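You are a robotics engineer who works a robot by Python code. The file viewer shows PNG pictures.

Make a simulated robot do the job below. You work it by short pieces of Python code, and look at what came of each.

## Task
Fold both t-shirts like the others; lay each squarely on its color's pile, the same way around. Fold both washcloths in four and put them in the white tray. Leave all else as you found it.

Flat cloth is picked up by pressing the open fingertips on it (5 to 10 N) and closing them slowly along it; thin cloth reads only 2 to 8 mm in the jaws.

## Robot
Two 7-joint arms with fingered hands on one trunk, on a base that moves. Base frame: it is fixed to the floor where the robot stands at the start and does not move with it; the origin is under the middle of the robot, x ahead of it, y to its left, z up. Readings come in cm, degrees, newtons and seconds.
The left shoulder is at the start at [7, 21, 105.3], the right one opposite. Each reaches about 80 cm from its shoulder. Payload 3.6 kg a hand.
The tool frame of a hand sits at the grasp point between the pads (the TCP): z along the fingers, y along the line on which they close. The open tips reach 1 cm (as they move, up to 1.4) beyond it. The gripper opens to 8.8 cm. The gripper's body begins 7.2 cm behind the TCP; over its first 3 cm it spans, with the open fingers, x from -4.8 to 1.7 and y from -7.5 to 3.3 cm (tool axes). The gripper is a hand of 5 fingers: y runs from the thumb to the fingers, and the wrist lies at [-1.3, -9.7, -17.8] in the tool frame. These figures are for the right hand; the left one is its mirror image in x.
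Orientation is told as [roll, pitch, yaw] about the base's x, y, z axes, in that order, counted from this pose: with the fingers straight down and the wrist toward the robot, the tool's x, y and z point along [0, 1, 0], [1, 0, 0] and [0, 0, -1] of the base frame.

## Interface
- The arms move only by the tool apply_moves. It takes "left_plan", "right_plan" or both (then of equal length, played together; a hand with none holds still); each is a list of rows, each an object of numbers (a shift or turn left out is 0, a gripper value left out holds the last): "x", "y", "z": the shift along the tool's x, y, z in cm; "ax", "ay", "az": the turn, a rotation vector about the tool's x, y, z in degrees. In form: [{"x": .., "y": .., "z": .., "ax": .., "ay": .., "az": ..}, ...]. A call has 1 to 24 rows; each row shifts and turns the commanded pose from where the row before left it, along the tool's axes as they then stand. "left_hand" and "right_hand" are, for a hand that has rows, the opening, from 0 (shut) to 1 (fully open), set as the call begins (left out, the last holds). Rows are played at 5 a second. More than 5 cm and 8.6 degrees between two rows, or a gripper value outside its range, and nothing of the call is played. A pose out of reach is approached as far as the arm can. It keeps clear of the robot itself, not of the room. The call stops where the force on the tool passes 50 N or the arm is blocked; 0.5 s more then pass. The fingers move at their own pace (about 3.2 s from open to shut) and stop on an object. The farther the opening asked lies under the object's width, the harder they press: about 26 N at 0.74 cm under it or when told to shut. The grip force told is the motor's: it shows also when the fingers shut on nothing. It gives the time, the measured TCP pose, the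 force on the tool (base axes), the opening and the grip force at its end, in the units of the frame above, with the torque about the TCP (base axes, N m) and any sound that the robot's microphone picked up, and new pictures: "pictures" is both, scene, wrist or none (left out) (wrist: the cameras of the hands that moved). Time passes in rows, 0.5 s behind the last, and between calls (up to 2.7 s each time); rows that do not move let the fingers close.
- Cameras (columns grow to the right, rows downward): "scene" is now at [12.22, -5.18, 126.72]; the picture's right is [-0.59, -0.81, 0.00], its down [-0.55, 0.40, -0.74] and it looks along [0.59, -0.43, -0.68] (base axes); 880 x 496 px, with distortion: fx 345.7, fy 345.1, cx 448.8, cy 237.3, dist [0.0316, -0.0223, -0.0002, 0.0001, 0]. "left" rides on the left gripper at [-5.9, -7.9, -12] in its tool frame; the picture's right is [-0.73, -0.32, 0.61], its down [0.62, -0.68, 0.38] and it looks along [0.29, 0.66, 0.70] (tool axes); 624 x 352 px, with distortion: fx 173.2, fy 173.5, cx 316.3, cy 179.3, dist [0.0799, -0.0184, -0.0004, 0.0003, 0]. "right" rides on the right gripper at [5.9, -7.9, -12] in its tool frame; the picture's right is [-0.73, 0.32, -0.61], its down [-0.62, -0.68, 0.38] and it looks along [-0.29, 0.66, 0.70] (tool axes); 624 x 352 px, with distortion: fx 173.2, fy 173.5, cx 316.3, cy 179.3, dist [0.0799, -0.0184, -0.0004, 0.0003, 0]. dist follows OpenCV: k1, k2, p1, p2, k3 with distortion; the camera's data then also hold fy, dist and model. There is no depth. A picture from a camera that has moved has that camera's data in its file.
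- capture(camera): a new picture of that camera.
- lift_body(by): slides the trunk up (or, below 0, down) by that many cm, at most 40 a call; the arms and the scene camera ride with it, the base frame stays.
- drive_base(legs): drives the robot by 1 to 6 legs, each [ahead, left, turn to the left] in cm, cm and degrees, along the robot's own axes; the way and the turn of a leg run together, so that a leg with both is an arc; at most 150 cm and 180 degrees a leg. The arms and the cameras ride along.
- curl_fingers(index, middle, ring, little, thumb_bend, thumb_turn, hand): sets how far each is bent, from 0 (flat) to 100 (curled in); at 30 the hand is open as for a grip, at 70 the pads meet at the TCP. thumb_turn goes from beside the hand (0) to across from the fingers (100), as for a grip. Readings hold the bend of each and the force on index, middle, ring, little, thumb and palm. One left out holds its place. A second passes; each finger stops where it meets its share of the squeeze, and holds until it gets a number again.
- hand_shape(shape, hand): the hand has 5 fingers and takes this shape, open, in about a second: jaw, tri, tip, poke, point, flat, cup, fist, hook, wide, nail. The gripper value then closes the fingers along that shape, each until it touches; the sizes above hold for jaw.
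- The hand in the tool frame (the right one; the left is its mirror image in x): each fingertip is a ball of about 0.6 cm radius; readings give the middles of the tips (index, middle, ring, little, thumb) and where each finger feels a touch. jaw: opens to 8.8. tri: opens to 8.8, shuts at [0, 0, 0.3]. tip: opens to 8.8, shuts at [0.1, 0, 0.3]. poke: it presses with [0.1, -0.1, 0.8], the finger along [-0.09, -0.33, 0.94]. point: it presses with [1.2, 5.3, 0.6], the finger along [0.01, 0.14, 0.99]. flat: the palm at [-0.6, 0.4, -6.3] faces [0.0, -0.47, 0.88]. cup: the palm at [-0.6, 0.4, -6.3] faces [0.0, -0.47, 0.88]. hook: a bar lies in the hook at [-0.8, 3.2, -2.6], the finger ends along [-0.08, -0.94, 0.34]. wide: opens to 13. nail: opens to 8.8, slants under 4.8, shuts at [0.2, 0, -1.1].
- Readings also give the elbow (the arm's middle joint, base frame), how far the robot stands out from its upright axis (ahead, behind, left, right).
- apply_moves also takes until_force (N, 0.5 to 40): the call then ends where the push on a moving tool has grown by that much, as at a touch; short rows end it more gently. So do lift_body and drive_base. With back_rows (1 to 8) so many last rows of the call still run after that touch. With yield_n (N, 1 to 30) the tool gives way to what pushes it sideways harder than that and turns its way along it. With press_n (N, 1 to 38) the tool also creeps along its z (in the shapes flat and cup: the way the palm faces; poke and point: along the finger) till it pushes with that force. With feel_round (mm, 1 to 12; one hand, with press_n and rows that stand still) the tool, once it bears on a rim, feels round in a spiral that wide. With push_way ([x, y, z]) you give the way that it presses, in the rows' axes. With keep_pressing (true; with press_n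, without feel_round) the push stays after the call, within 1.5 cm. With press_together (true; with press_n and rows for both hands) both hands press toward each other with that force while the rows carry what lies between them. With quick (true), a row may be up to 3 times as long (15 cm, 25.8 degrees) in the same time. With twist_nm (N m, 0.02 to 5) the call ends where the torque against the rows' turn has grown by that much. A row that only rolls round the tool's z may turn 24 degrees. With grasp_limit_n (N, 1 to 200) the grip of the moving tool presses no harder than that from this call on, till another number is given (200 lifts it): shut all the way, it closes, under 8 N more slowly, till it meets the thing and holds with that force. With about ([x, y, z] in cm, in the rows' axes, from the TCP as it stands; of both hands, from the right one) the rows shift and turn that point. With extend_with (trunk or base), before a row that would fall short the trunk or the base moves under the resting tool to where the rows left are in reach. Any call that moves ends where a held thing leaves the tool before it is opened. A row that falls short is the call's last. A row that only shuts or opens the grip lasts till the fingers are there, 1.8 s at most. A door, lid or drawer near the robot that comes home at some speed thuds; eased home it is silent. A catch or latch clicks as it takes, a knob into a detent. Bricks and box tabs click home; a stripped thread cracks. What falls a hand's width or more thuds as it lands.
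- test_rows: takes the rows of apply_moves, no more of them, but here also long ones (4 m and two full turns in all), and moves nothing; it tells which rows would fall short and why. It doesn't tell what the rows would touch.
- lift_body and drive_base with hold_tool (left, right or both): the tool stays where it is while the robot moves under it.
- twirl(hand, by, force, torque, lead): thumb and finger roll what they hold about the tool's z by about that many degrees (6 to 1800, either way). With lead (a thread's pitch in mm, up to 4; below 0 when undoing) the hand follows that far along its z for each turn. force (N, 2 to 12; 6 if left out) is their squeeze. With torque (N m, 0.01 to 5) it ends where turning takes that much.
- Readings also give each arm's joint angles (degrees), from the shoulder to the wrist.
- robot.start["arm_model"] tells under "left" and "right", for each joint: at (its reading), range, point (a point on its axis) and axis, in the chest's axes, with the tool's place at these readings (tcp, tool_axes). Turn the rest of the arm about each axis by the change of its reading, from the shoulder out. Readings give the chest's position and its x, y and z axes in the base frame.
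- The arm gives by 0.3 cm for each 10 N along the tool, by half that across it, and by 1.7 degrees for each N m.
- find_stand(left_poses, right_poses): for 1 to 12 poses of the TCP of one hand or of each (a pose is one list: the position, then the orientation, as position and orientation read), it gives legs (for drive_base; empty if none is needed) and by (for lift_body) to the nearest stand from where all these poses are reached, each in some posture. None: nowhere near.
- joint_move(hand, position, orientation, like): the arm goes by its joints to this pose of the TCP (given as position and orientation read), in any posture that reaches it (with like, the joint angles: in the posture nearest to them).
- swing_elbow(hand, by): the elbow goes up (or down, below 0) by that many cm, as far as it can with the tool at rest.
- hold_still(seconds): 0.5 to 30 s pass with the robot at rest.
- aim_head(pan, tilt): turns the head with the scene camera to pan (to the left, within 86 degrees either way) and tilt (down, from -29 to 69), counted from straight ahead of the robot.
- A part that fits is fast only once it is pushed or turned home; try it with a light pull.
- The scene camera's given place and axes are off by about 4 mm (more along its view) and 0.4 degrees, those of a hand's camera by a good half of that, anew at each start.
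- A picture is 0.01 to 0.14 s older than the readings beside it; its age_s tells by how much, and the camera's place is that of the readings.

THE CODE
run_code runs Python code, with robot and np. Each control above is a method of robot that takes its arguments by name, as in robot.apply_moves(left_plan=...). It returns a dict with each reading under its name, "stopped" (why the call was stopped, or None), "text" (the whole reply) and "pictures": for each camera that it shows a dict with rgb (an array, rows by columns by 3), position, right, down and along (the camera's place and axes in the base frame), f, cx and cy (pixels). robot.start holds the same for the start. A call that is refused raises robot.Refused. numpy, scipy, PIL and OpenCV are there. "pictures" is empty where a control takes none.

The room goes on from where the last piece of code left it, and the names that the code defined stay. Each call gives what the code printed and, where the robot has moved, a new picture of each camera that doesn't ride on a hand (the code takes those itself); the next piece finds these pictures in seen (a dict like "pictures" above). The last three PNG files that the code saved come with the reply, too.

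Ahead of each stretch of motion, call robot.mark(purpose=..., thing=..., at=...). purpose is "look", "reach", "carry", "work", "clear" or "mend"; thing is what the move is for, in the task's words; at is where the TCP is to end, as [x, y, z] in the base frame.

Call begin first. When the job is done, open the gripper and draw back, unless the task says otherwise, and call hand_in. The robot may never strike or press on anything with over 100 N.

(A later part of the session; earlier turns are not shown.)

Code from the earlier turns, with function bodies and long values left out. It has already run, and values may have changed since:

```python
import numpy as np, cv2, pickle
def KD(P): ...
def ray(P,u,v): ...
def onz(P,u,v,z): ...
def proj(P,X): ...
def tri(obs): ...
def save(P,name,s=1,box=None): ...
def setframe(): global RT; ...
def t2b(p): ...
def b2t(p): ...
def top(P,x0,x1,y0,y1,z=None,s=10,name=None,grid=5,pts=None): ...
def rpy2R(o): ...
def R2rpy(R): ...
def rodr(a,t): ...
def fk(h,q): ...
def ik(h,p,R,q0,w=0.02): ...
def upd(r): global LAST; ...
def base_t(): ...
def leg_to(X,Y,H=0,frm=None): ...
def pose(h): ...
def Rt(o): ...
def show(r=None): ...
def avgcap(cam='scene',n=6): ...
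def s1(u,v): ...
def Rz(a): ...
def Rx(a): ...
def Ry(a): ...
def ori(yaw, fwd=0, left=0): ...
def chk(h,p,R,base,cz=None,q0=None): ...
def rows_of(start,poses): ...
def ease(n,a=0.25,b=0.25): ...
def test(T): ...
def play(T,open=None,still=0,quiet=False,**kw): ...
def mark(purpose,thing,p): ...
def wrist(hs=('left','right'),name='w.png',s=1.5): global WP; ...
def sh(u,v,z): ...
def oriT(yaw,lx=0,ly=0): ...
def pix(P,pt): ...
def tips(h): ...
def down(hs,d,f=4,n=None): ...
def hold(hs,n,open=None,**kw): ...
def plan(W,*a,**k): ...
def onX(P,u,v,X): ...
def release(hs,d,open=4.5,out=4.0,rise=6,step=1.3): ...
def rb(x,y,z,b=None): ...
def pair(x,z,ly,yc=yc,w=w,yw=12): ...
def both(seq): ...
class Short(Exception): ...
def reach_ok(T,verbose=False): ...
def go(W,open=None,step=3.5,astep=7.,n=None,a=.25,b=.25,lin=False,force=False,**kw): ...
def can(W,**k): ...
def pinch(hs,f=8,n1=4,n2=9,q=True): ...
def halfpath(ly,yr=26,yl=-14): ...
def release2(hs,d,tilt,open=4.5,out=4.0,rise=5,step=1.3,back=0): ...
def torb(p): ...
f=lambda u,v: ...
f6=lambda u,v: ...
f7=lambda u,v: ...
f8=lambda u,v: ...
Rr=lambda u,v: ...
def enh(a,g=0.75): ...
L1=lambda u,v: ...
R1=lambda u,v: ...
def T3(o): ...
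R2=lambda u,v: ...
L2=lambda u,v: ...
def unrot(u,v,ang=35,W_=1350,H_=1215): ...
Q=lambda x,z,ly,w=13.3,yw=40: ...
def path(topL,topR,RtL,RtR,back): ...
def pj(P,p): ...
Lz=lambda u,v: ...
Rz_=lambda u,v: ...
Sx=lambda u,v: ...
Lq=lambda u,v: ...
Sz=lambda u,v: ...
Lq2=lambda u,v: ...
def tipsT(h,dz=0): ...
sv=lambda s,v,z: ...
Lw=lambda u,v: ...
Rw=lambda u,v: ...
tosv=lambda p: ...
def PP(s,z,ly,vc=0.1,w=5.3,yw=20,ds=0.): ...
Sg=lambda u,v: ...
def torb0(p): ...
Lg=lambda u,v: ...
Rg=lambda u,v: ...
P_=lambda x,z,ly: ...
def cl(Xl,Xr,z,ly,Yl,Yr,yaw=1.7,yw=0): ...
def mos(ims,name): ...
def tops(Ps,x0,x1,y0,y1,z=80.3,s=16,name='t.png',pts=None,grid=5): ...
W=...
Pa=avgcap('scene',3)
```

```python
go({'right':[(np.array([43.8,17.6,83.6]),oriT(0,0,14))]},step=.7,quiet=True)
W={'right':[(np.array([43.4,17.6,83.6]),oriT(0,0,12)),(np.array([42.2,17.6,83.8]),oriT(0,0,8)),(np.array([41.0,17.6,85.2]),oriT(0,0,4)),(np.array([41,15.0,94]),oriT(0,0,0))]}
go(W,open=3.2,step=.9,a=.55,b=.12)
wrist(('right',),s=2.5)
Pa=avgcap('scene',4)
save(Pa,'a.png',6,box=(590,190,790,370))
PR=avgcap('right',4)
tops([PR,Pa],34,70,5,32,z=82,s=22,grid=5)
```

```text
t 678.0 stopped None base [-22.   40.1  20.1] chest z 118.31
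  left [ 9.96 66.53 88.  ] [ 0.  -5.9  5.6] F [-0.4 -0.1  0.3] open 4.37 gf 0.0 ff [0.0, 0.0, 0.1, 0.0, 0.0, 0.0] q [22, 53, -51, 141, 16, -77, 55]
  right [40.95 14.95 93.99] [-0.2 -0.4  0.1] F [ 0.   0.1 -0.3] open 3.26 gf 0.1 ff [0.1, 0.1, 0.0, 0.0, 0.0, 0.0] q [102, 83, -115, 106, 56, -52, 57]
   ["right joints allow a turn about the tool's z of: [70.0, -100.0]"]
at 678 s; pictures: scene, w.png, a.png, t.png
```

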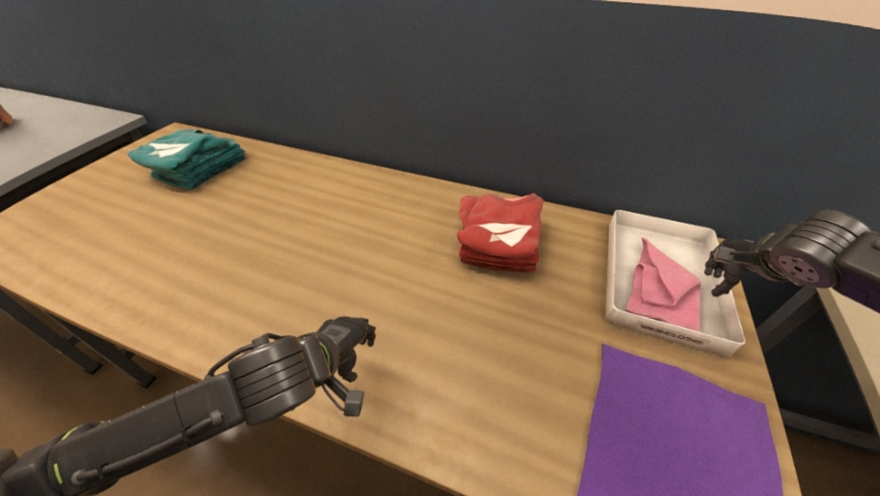

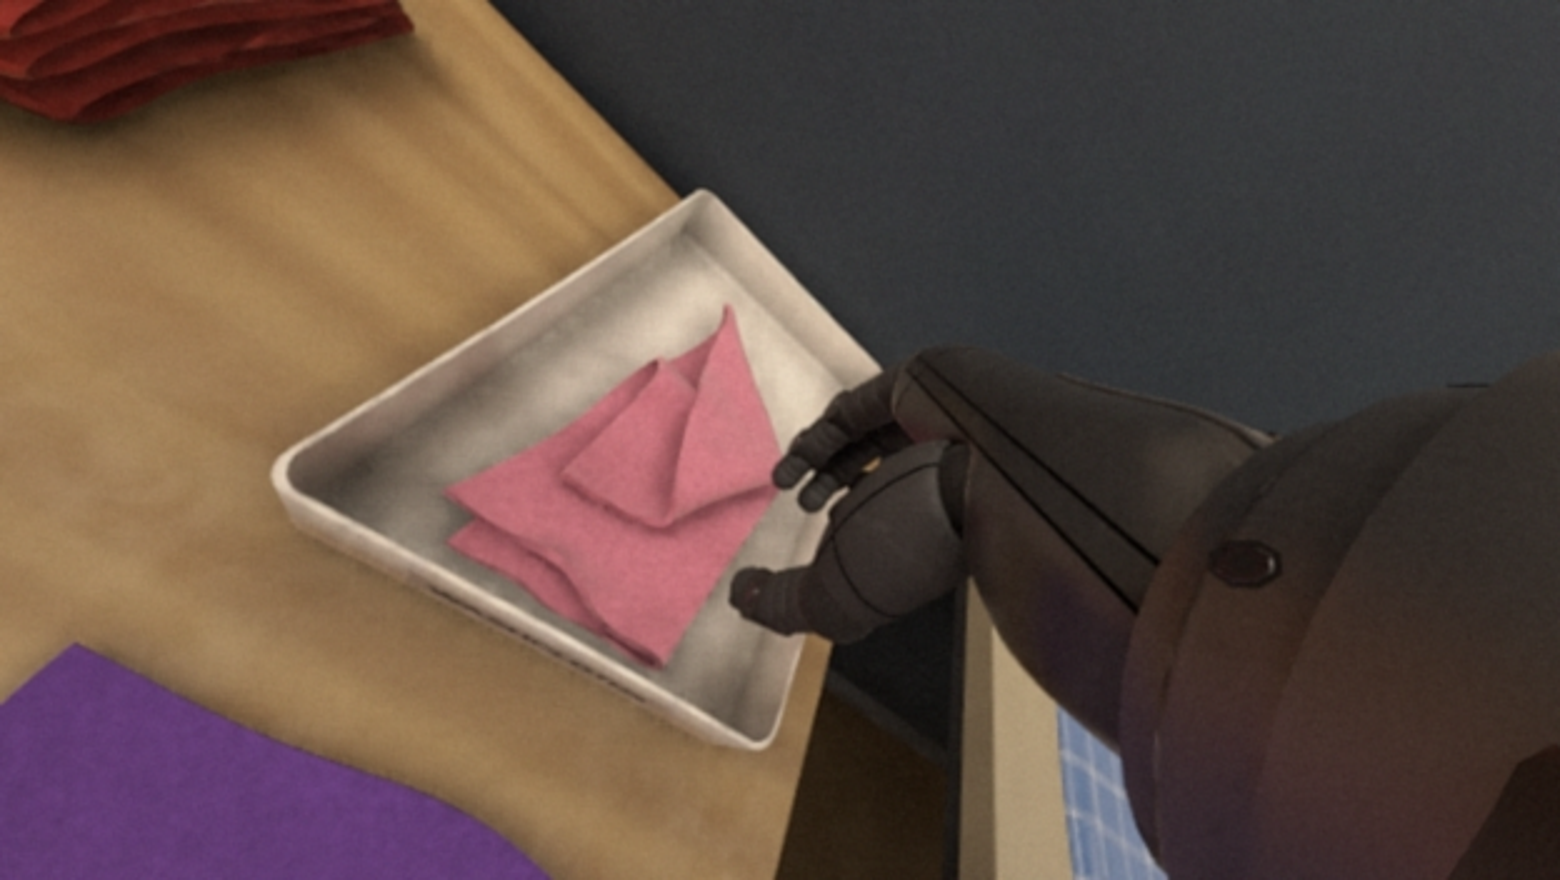

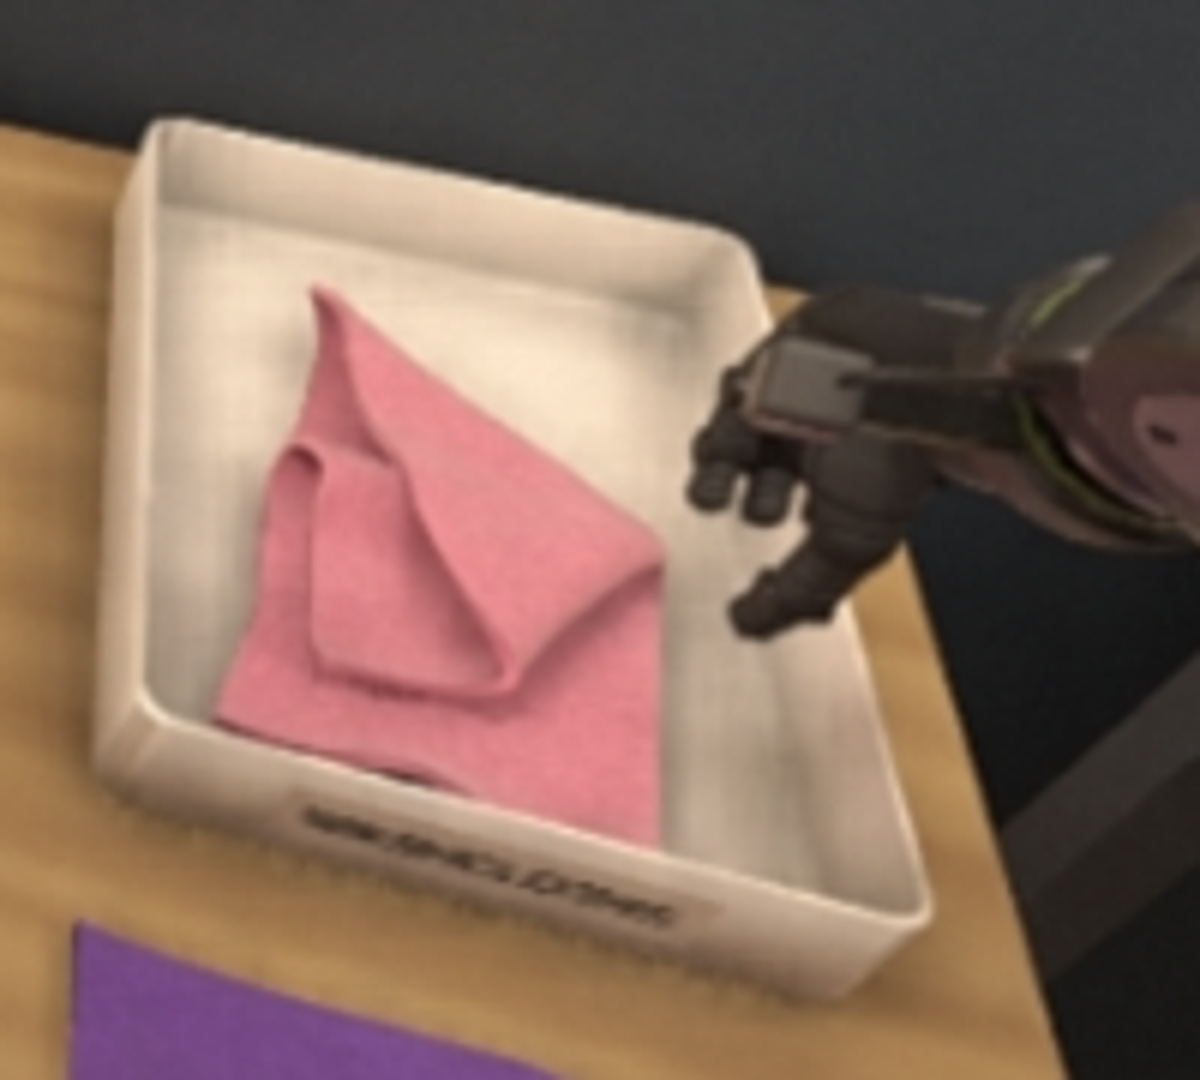

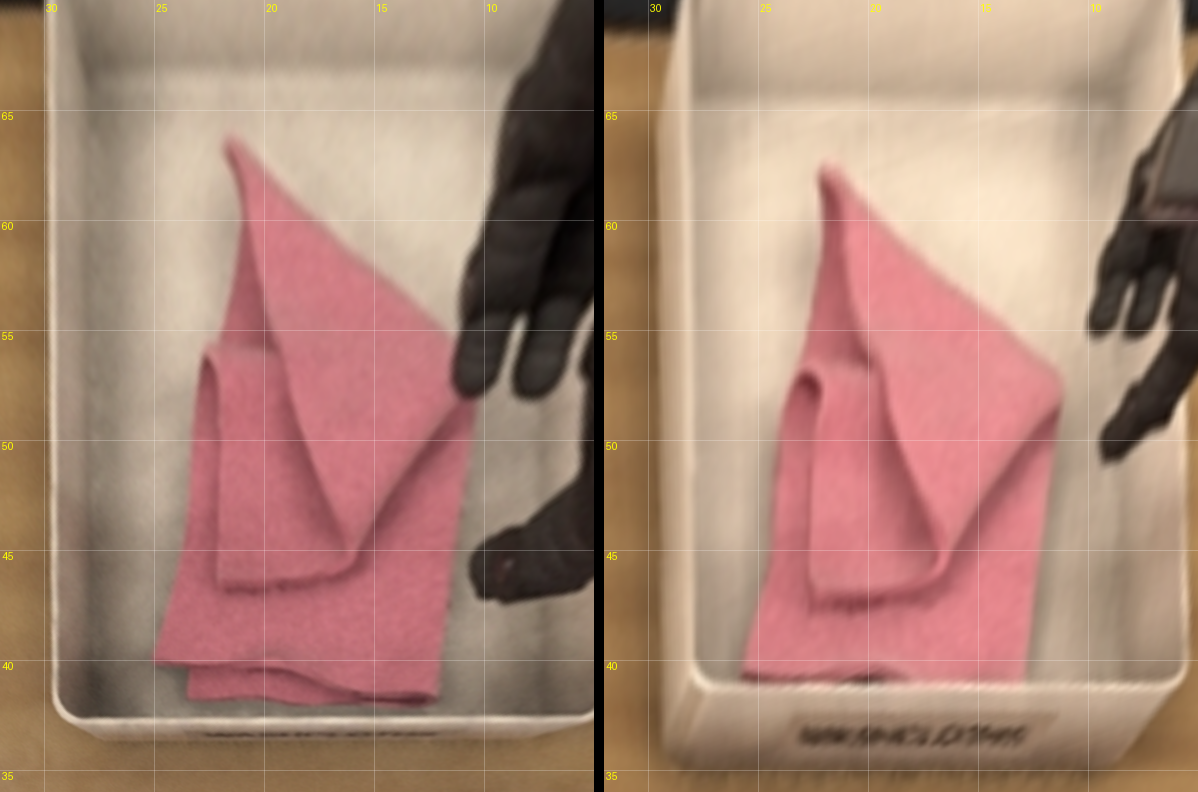

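```python
for nm,(us,vs),(uw,vw) in (('Vtip',(508,678),(668,515)),('inner corner',(318,672),(563,476)),('good inner corner',(216,718),(446,493)),('outer corner',(316,287),(727,304)),('loop',(300,447),(658,360)),('rim',(148,700),(278,470))):
    print(nm,T3([(Pa,590+us/6,190+vs/6),(PR,uw/2.5,vw/2.5)]))
save(PR,'r.png',9,box=(165,110,325,280))
for p,R in (((64,16,84),oriT(0,0,30)),((65,16,85),oriT(0,0,35)),((66,18,91),oriT(0,0,25))):
    print(p,chk('right',np.array(p,float),R,tuple(base_t())))
```

```text
Vtip (array([45.9, 15.8, 80.4]), [0.01, 0.01])
inner corner (array([44.1, 21.9, 80.3]), [0.12, 0.12])
good inner corner (array([40.3, 25.1, 80.8]), [0.08, 0.08])
outer corner (array([63.4, 21.6, 81.6]), [0.43, 0.43])
loop (array([54.2, 22.5, 81.2]), [0.3, 0.3])
rim (array([37.2, 28.3, 84.5]), [0.04, 0.04])
(64, 16, 84) (0.5, [59, 29, -35, 11, 89, -5, -43])
(65, 16, 85) (0.8, [59, 30, -44, 11, 11, 4, 45])
(66, 18, 91) (0.3, [69, 29, -48, 11, 58, -16, -3])
at 678 s; pictures: r.png
```

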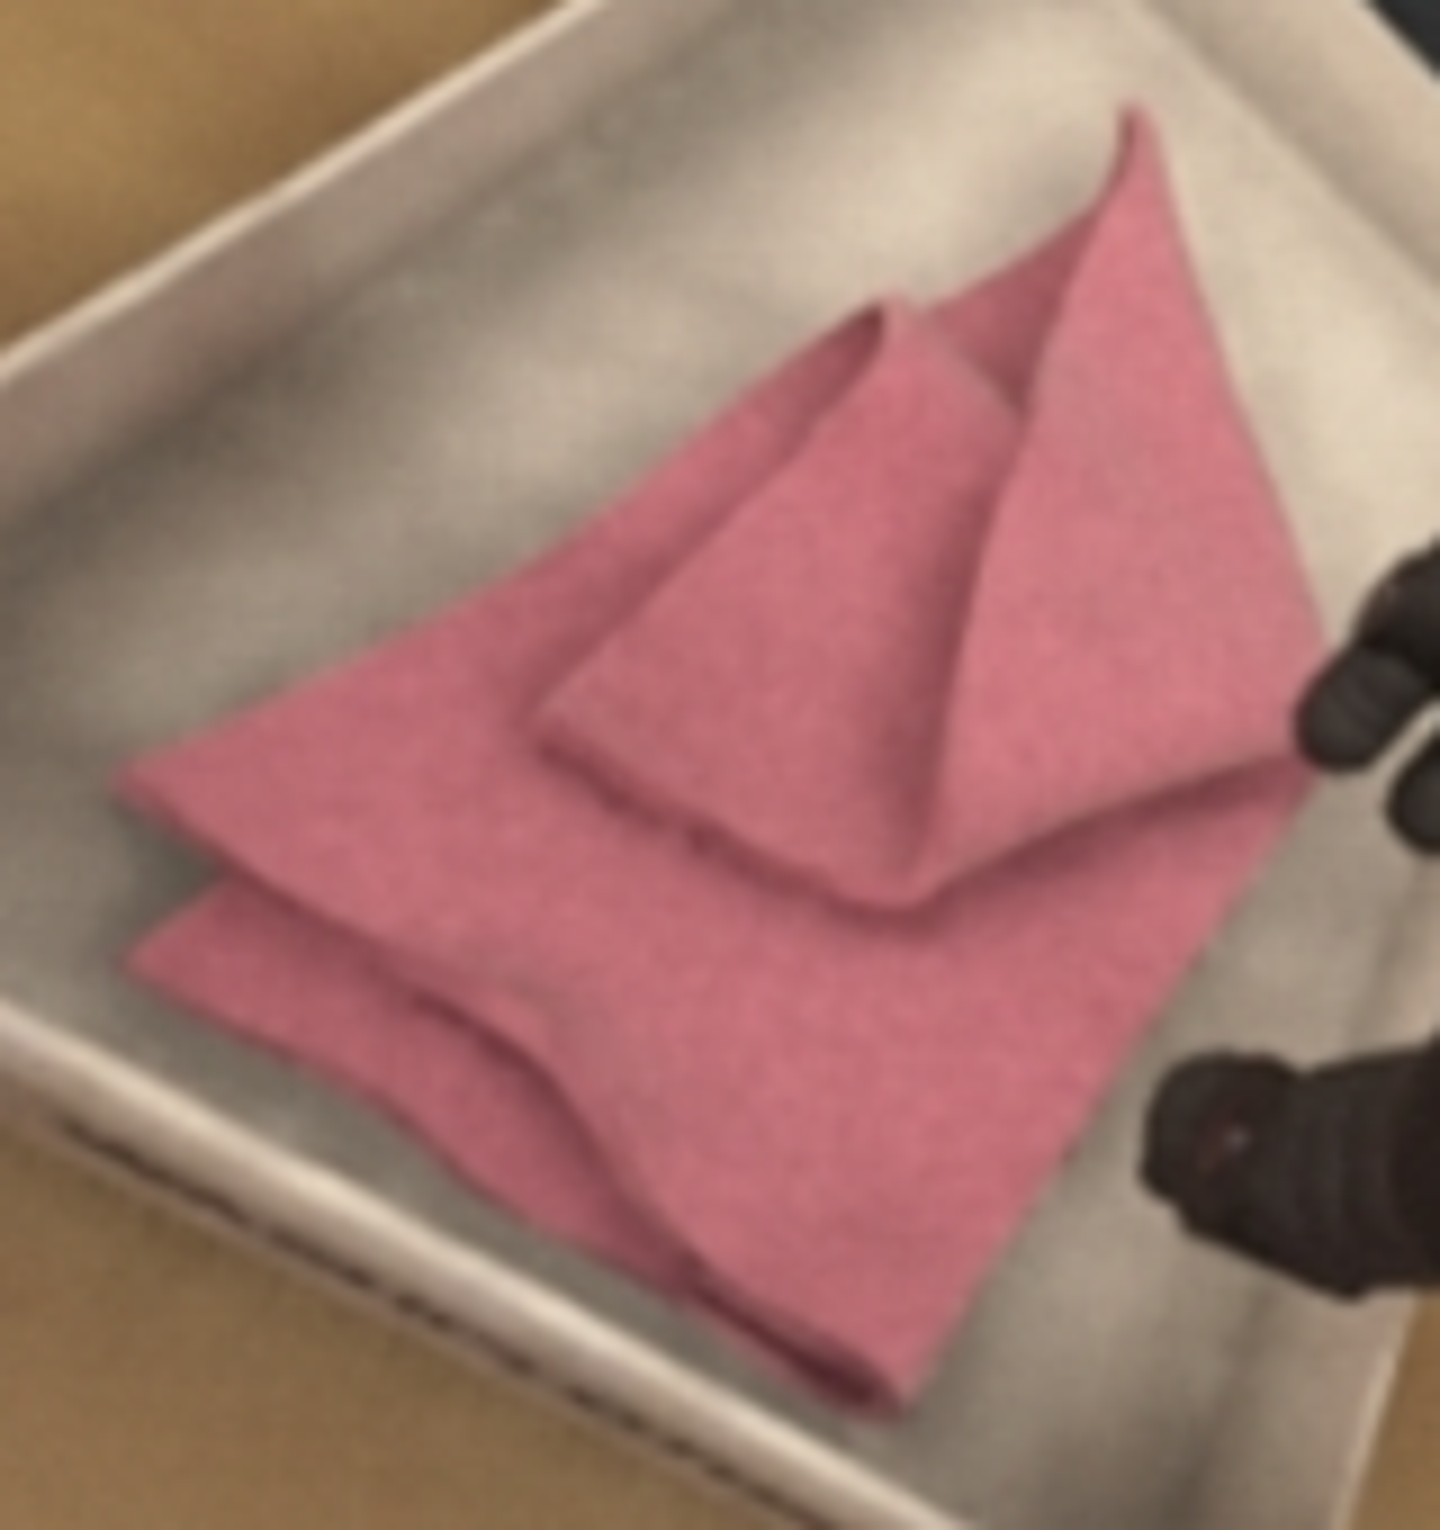

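```python
mark('mend','pink washcloth',(41.1,17.2,82))
go({'right':[(np.array([41.2,16.6,88]),oriT(-3,0,-4)),(np.array([41.2,17.2,83.8]),oriT(-4,0,-5))]},open=2.9,step=1.6)
wrist(('right',),s=2.5)
PR=avgcap('right',4)
tp=tipsT('right');print(np.round(tp,1).tolist())
top(PR,34,56,8,30,z=81.6,s=40,grid=2,name='t.png',pts=[t[:2] for t in tp])
```

```text
t 680.0 stopped None base [-22.   40.1  20.1] chest z 118.29
  left [ 9.95 66.52 88.01] [ 0.  -5.9  5.6] F [-0.6 -0.3  0.2] open 4.37 gf 0.2 ff [0.0, 0.0, 0.1, 0.0, 0.1, 0.0] q [22, 53, -51, 141, 16, -77, 55]
  right [41.15 17.2  83.79] [ 0.   5.2 -4. ] F [-0.3 -0.1  0.2] open 2.93 gf 0.0 ff [0.1, 0.0, 0.0, 0.1, 0.1, 0.0] q [91, 71, -121, 96, 52, -44, 72]
   ["right joints allow a turn about the tool's z of: [90.0, -20.0]"]
[[43.1, 17.5, 83.4], [43.1, 16.2, 83.2], [43.1, 14.8, 83.5], [43.3, 13.5, 84.5], [39.1, 17.3, 83.8]]
at 680 s; pictures: scene, w.png, t.png
```

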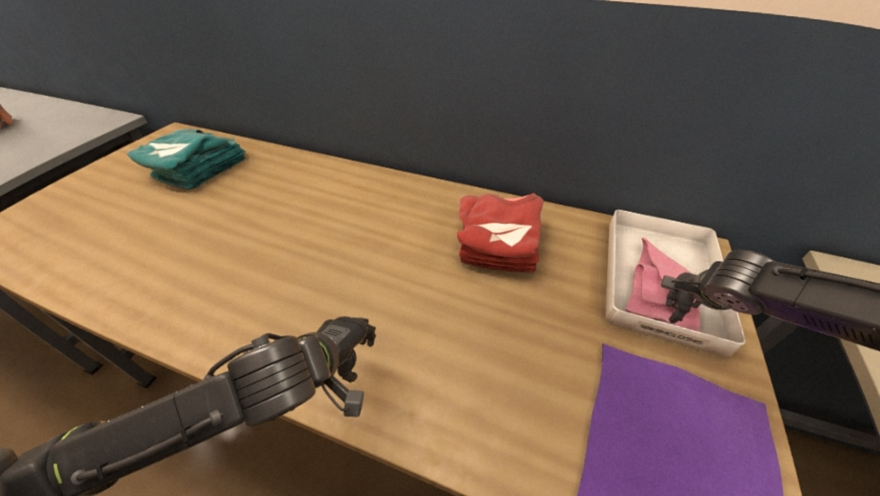

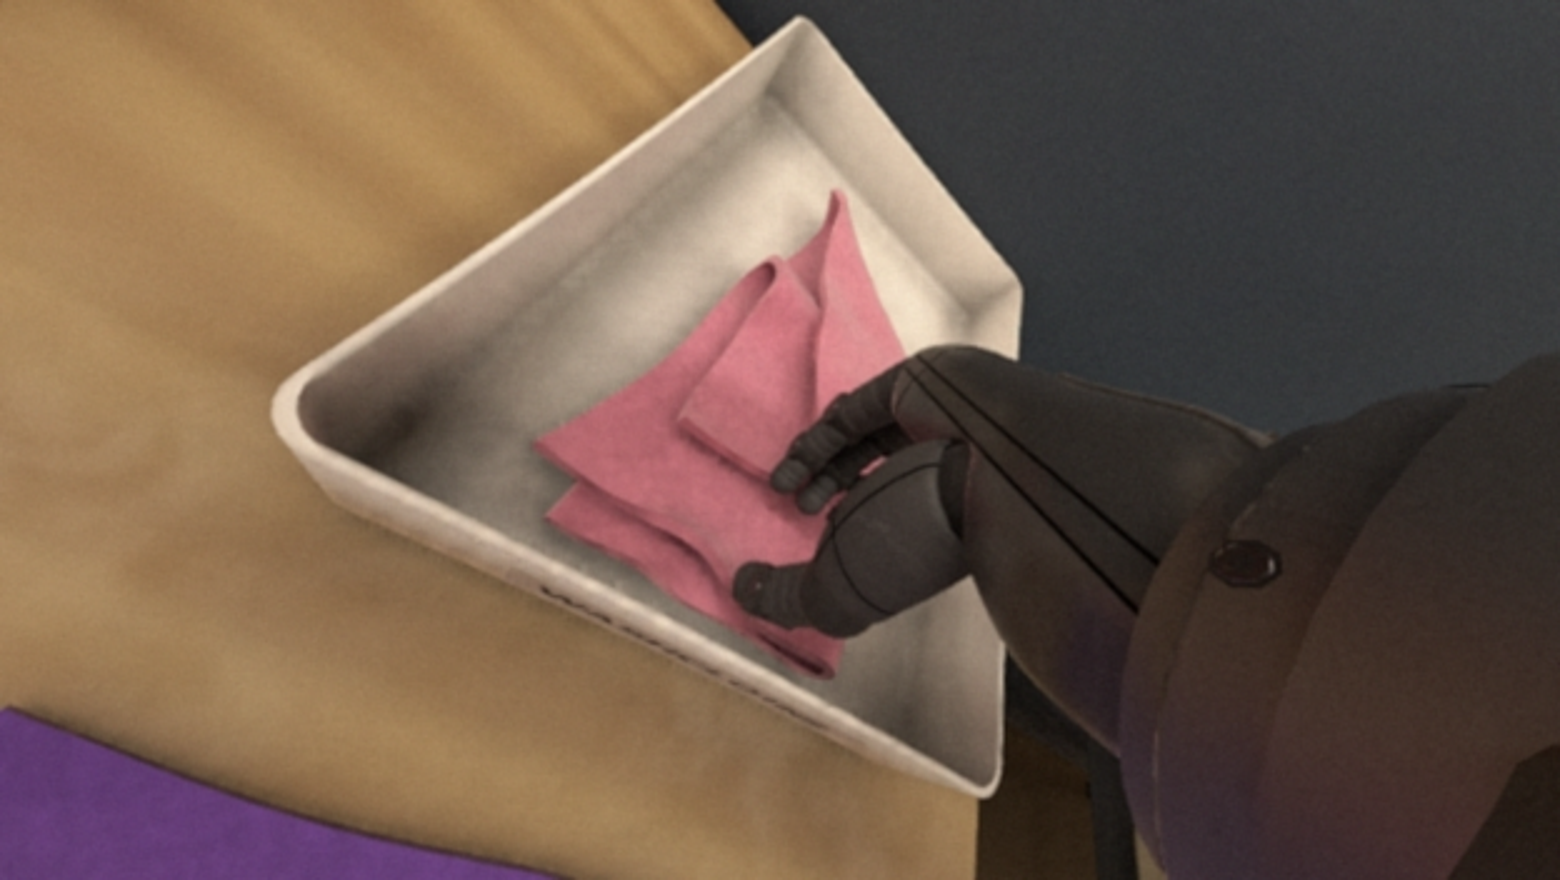

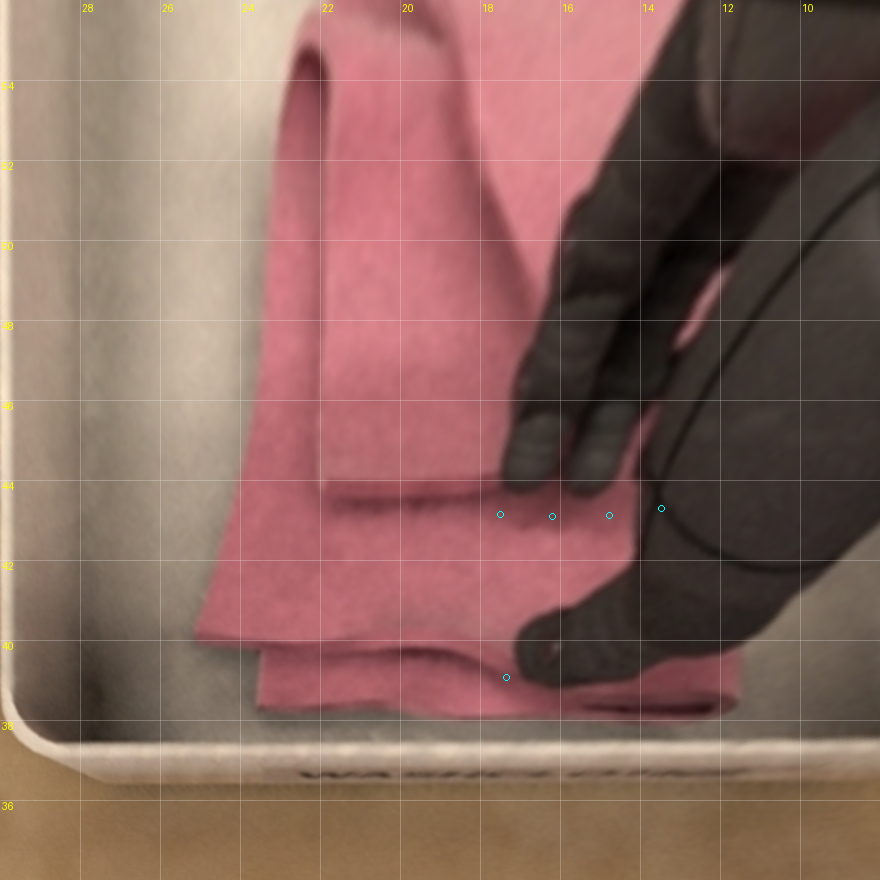

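```python
go({'right':[(np.array([40.9,17.2,82.4]),oriT(-4,0,-1))]},step=.5,quiet=True)
pinch(['right'],9,n2=7)
wrist(('right',),s=2.5)
Pa=avgcap('scene',3)
save(Pa,'a.png',6,box=(590,190,790,370))
```

```text
t 685.5 stopped None base [-22.   40.1  20.1] chest z 118.29
  left [ 9.9  66.57 88.01] [-0.1 -6.   5.6] F [-0.2 -0.3  0. ] open 4.37 gf 0.1 ff [0.0, 0.1, 0.1, 0.1, 0.0, 0.0] q [22, 53, -51, 141, 16, -77, 55]
  right [40.93 17.34 81.91] [ 0.2  1.1 -4. ] F [-0.2 -1.1  9.1] open 0.0 gf 26.2 ff [0.0, 0.1, 0.0, 0.0, 0.0, 0.0] q [87, 71, -120, 96, 40, -42, 82]
   ["right joints allow a turn about the tool's z of: [110.0, -20.0]"]
   right tips [[0.53, 0.19, 0.21], [-0.57, 0.29, 0.33], [-2.4, -0.06, 0.04], [-3.59, 0.02, -1.0], [-0.14, -1.27, 0.3]]
at 686 s; pictures: scene, w.png, a.png
```

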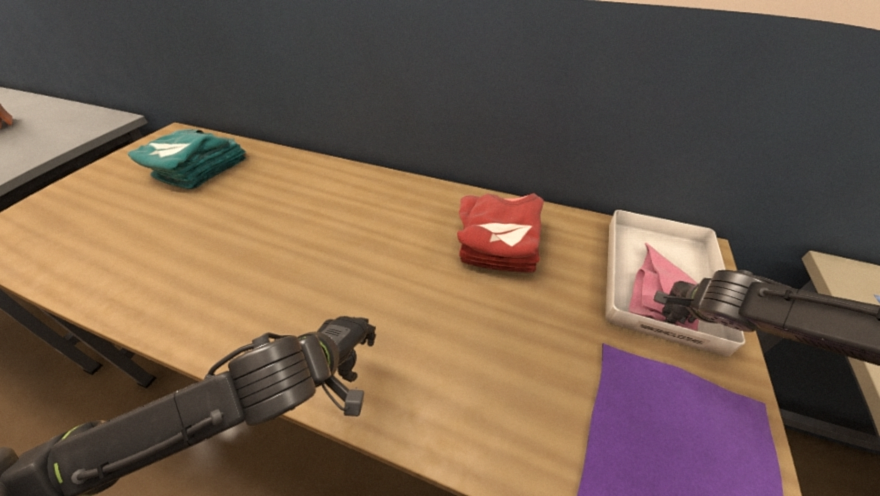

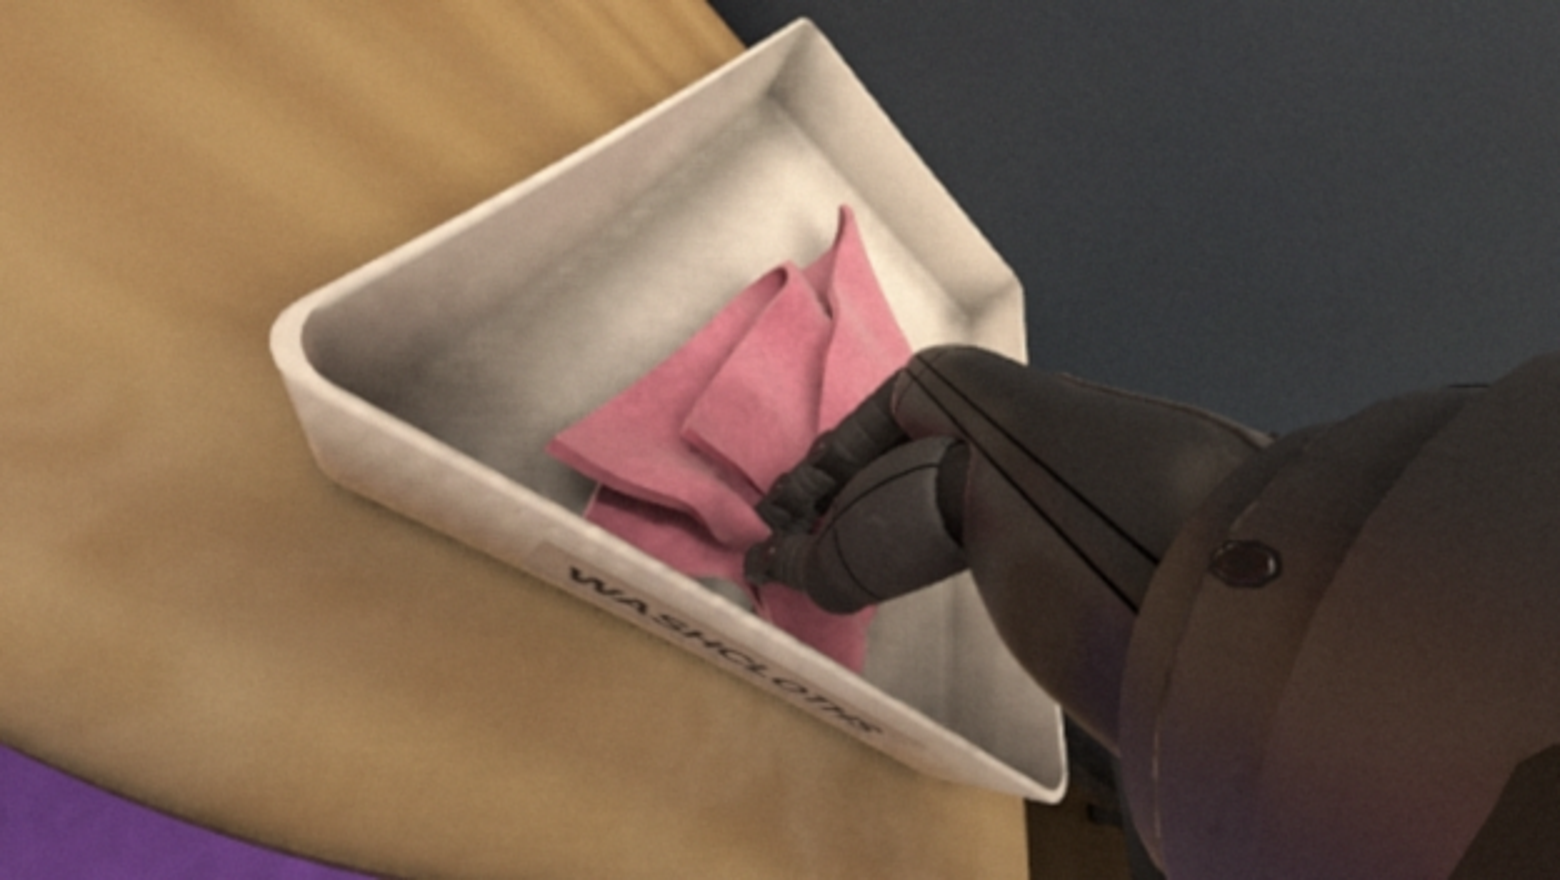

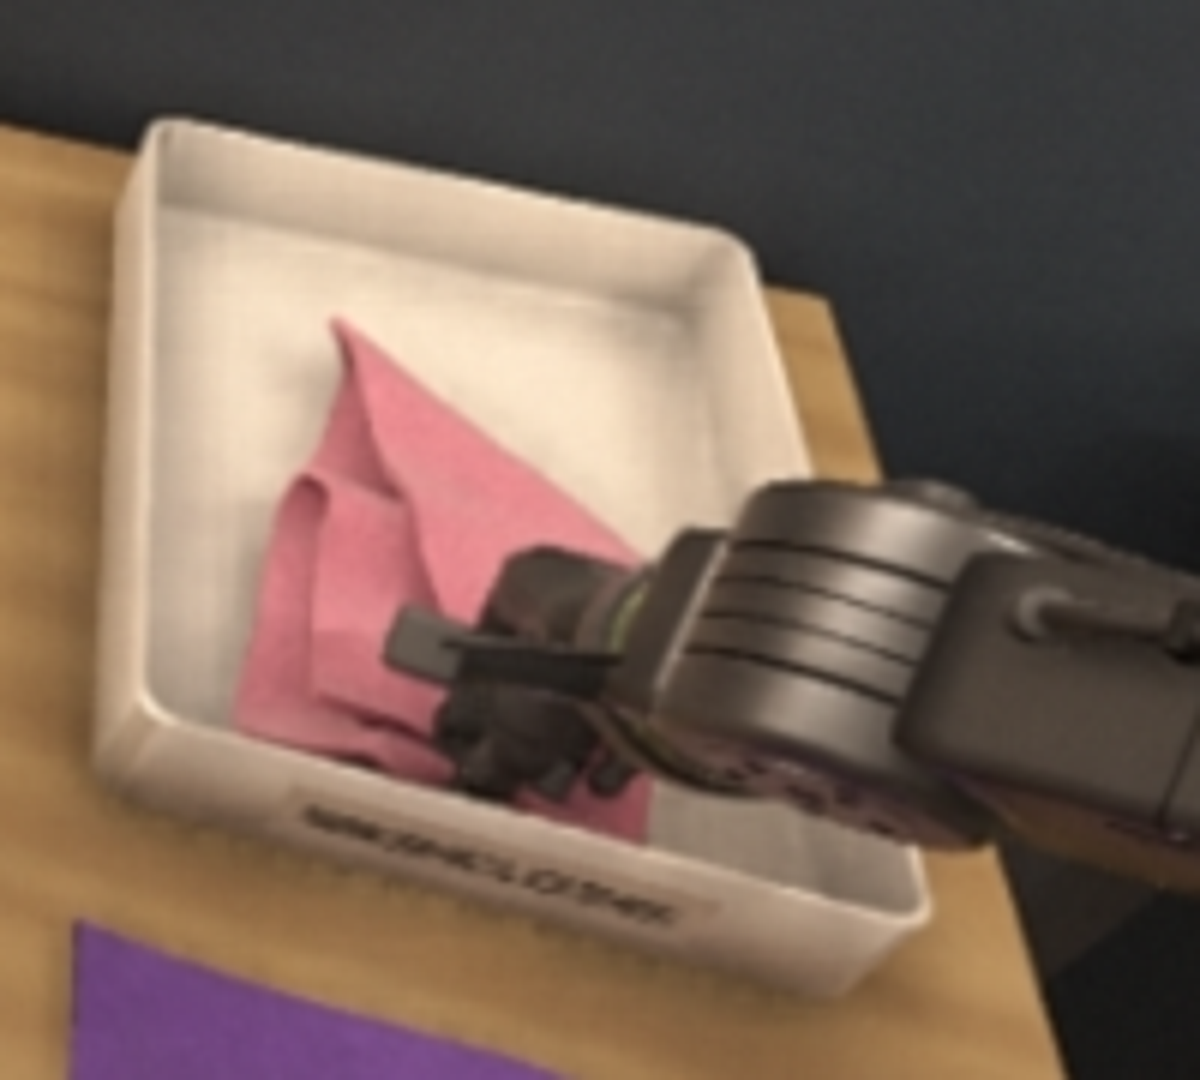

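```python
go({'right':[(np.array([42.0,17.3,87.5]),oriT(-3,0,-2))]},step=.9)
wrist(('right',),s=2.5)
Pa=avgcap('scene',3)
save(Pa,'a.png',6,box=(590,190,790,370))
```

```text
t 687.6 stopped None base [-22.   40.1  20.1] chest z 118.29
  left [ 9.96 66.53 88.01] [ 0.  -5.9  5.6] F [-0.4 -0.3  0.2] open 4.37 gf 0.0 ff [0.0, 0.0, 0.0, 0.1, 0.0, 0.0] q [22, 53, -51, 141, 16, -77, 55]
  right [41.96 17.25 87.06] [-0.   1.7 -3.2] F [-0.   0.1 -0.5] open 0.0 gf 26.2 ff [0.0, 0.0, 0.1, 0.1, 0.1, 0.0] q [93, 74, -117, 99, 50, -47, 70]
   ["right joints allow a turn about the tool's z of: [90.0, -20.0]"]
at 688 s; pictures: scene, w.png, a.png
```

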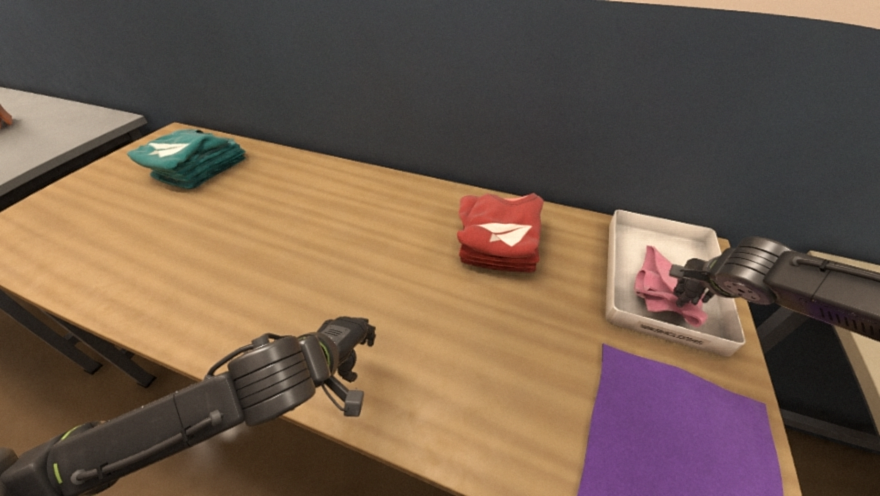

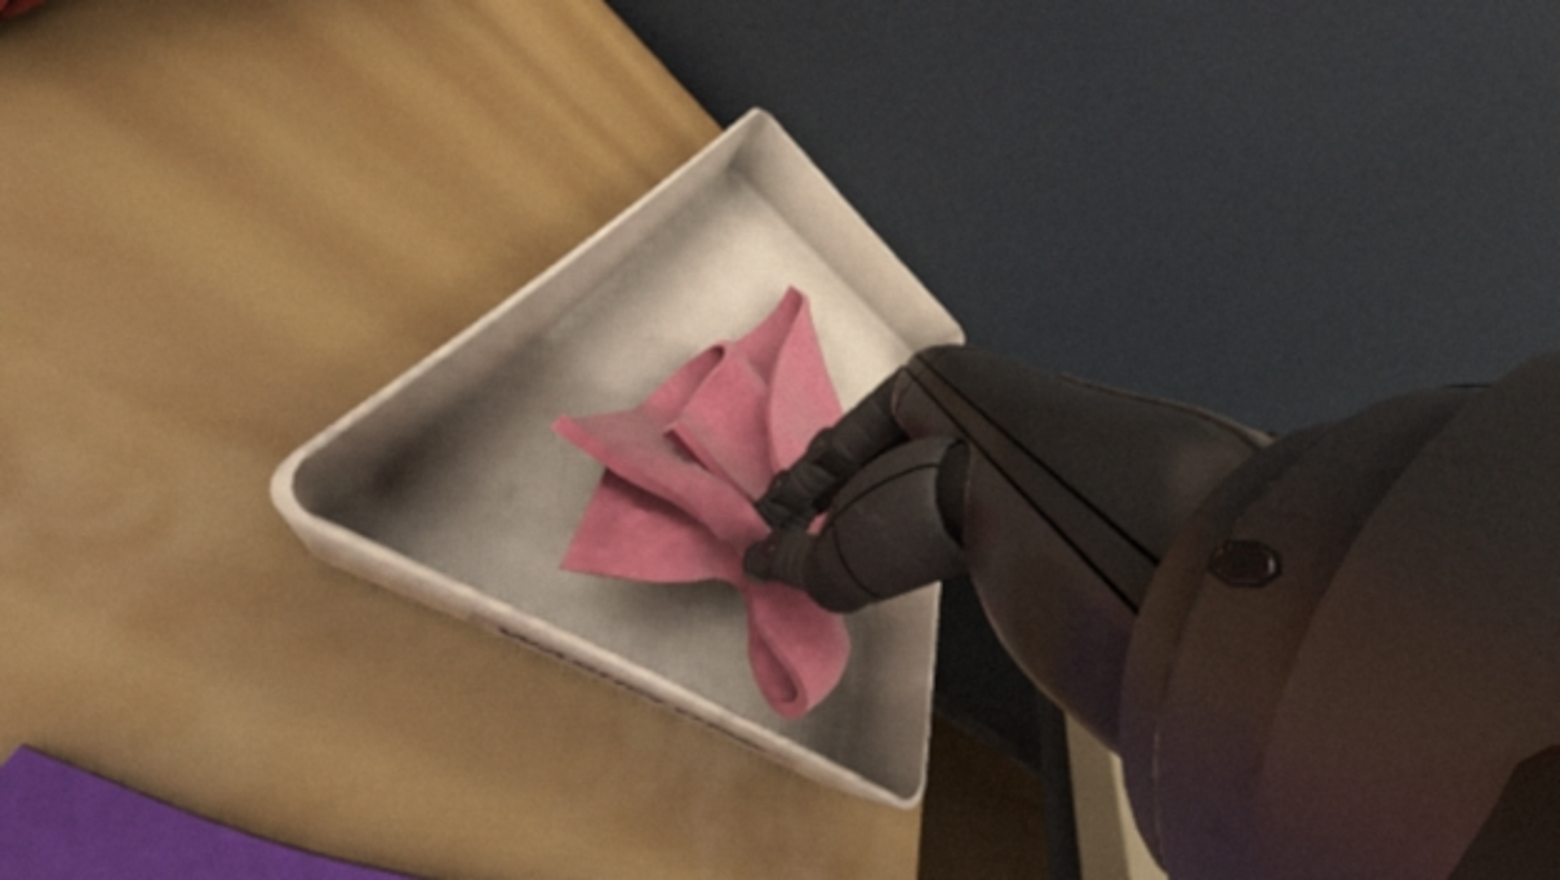

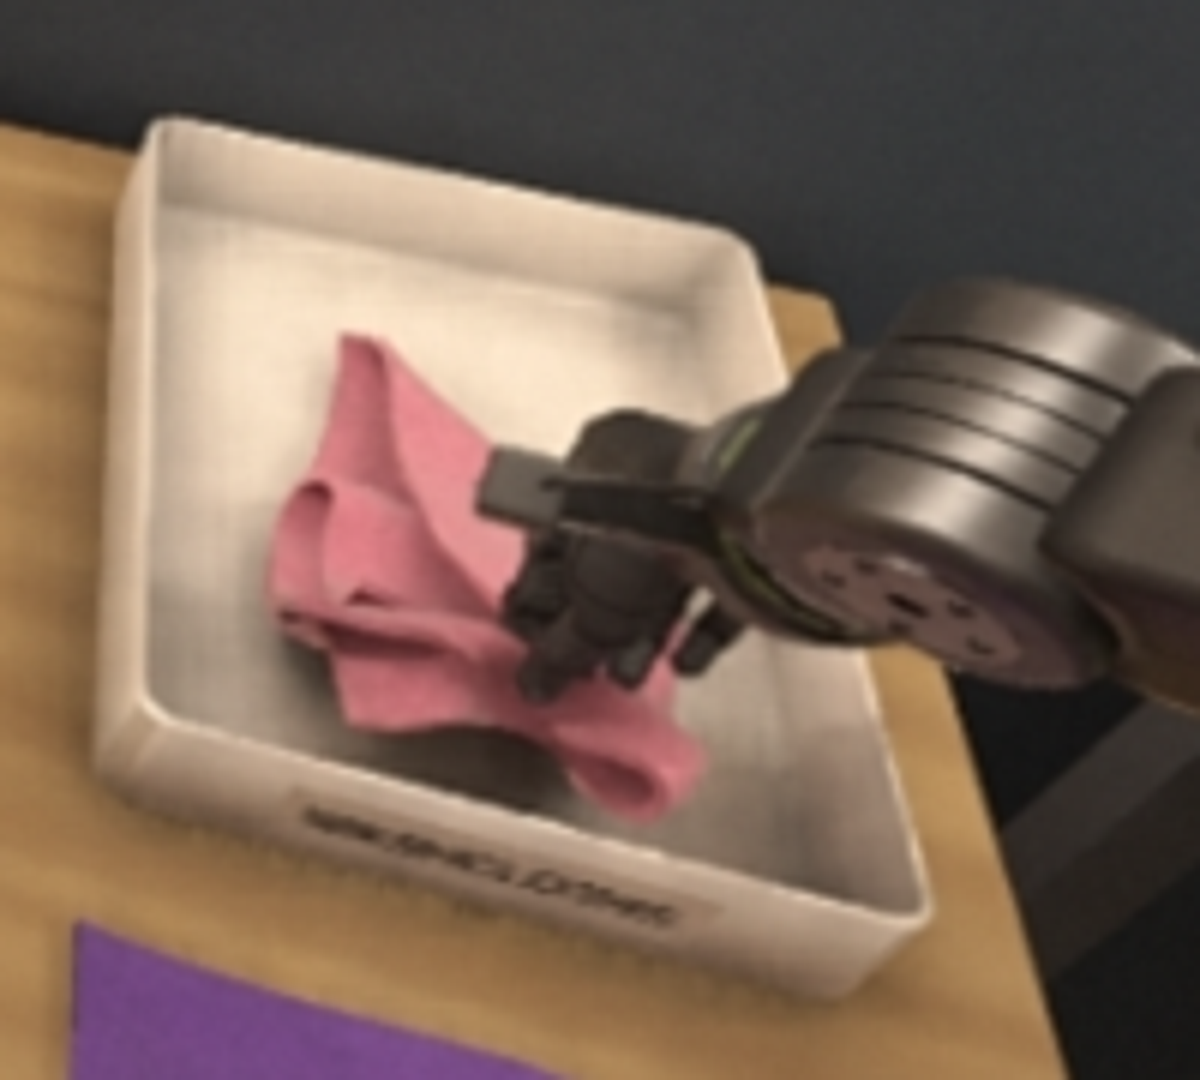

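```python
go({'right':[(np.array([44.0,17.4,96]),oriT(-1,0,-2)),(np.array([44.0,17.5,106]),oriT(0,0,0))]},step=1.8)
wrist(('right',),s=2.5)
Pa=avgcap('scene',4)
save(Pa,'a.png',5,box=(590,140,840,370))
```

```text
t 690.6 stopped None base [-22.   40.1  20.1] chest z 118.31
  left [ 9.96 66.53 88.  ] [ 0.  -5.9  5.6] F [-0.5 -0.4  0.1] open 4.37 gf 0.0 ff [0.1, 0.0, 0.1, 0.0, 0.0, 0.0] q [22, 53, -51, 141, 16, -77, 55]
  right [ 44.08  17.53 105.98] [-0.2  0.5  0.2] F [-0.1  0.2 -0.7] open 0.0 gf 25.9 ff [0.0, 0.1, 0.0, 0.1, 0.0, 0.1] q [112, 76, -106, 99, 70, -68, 47]
   ["right joints allow a turn about the tool's z of: [50.0, -80.0]"]
at 691 s; pictures: scene, w.png, a.png
```

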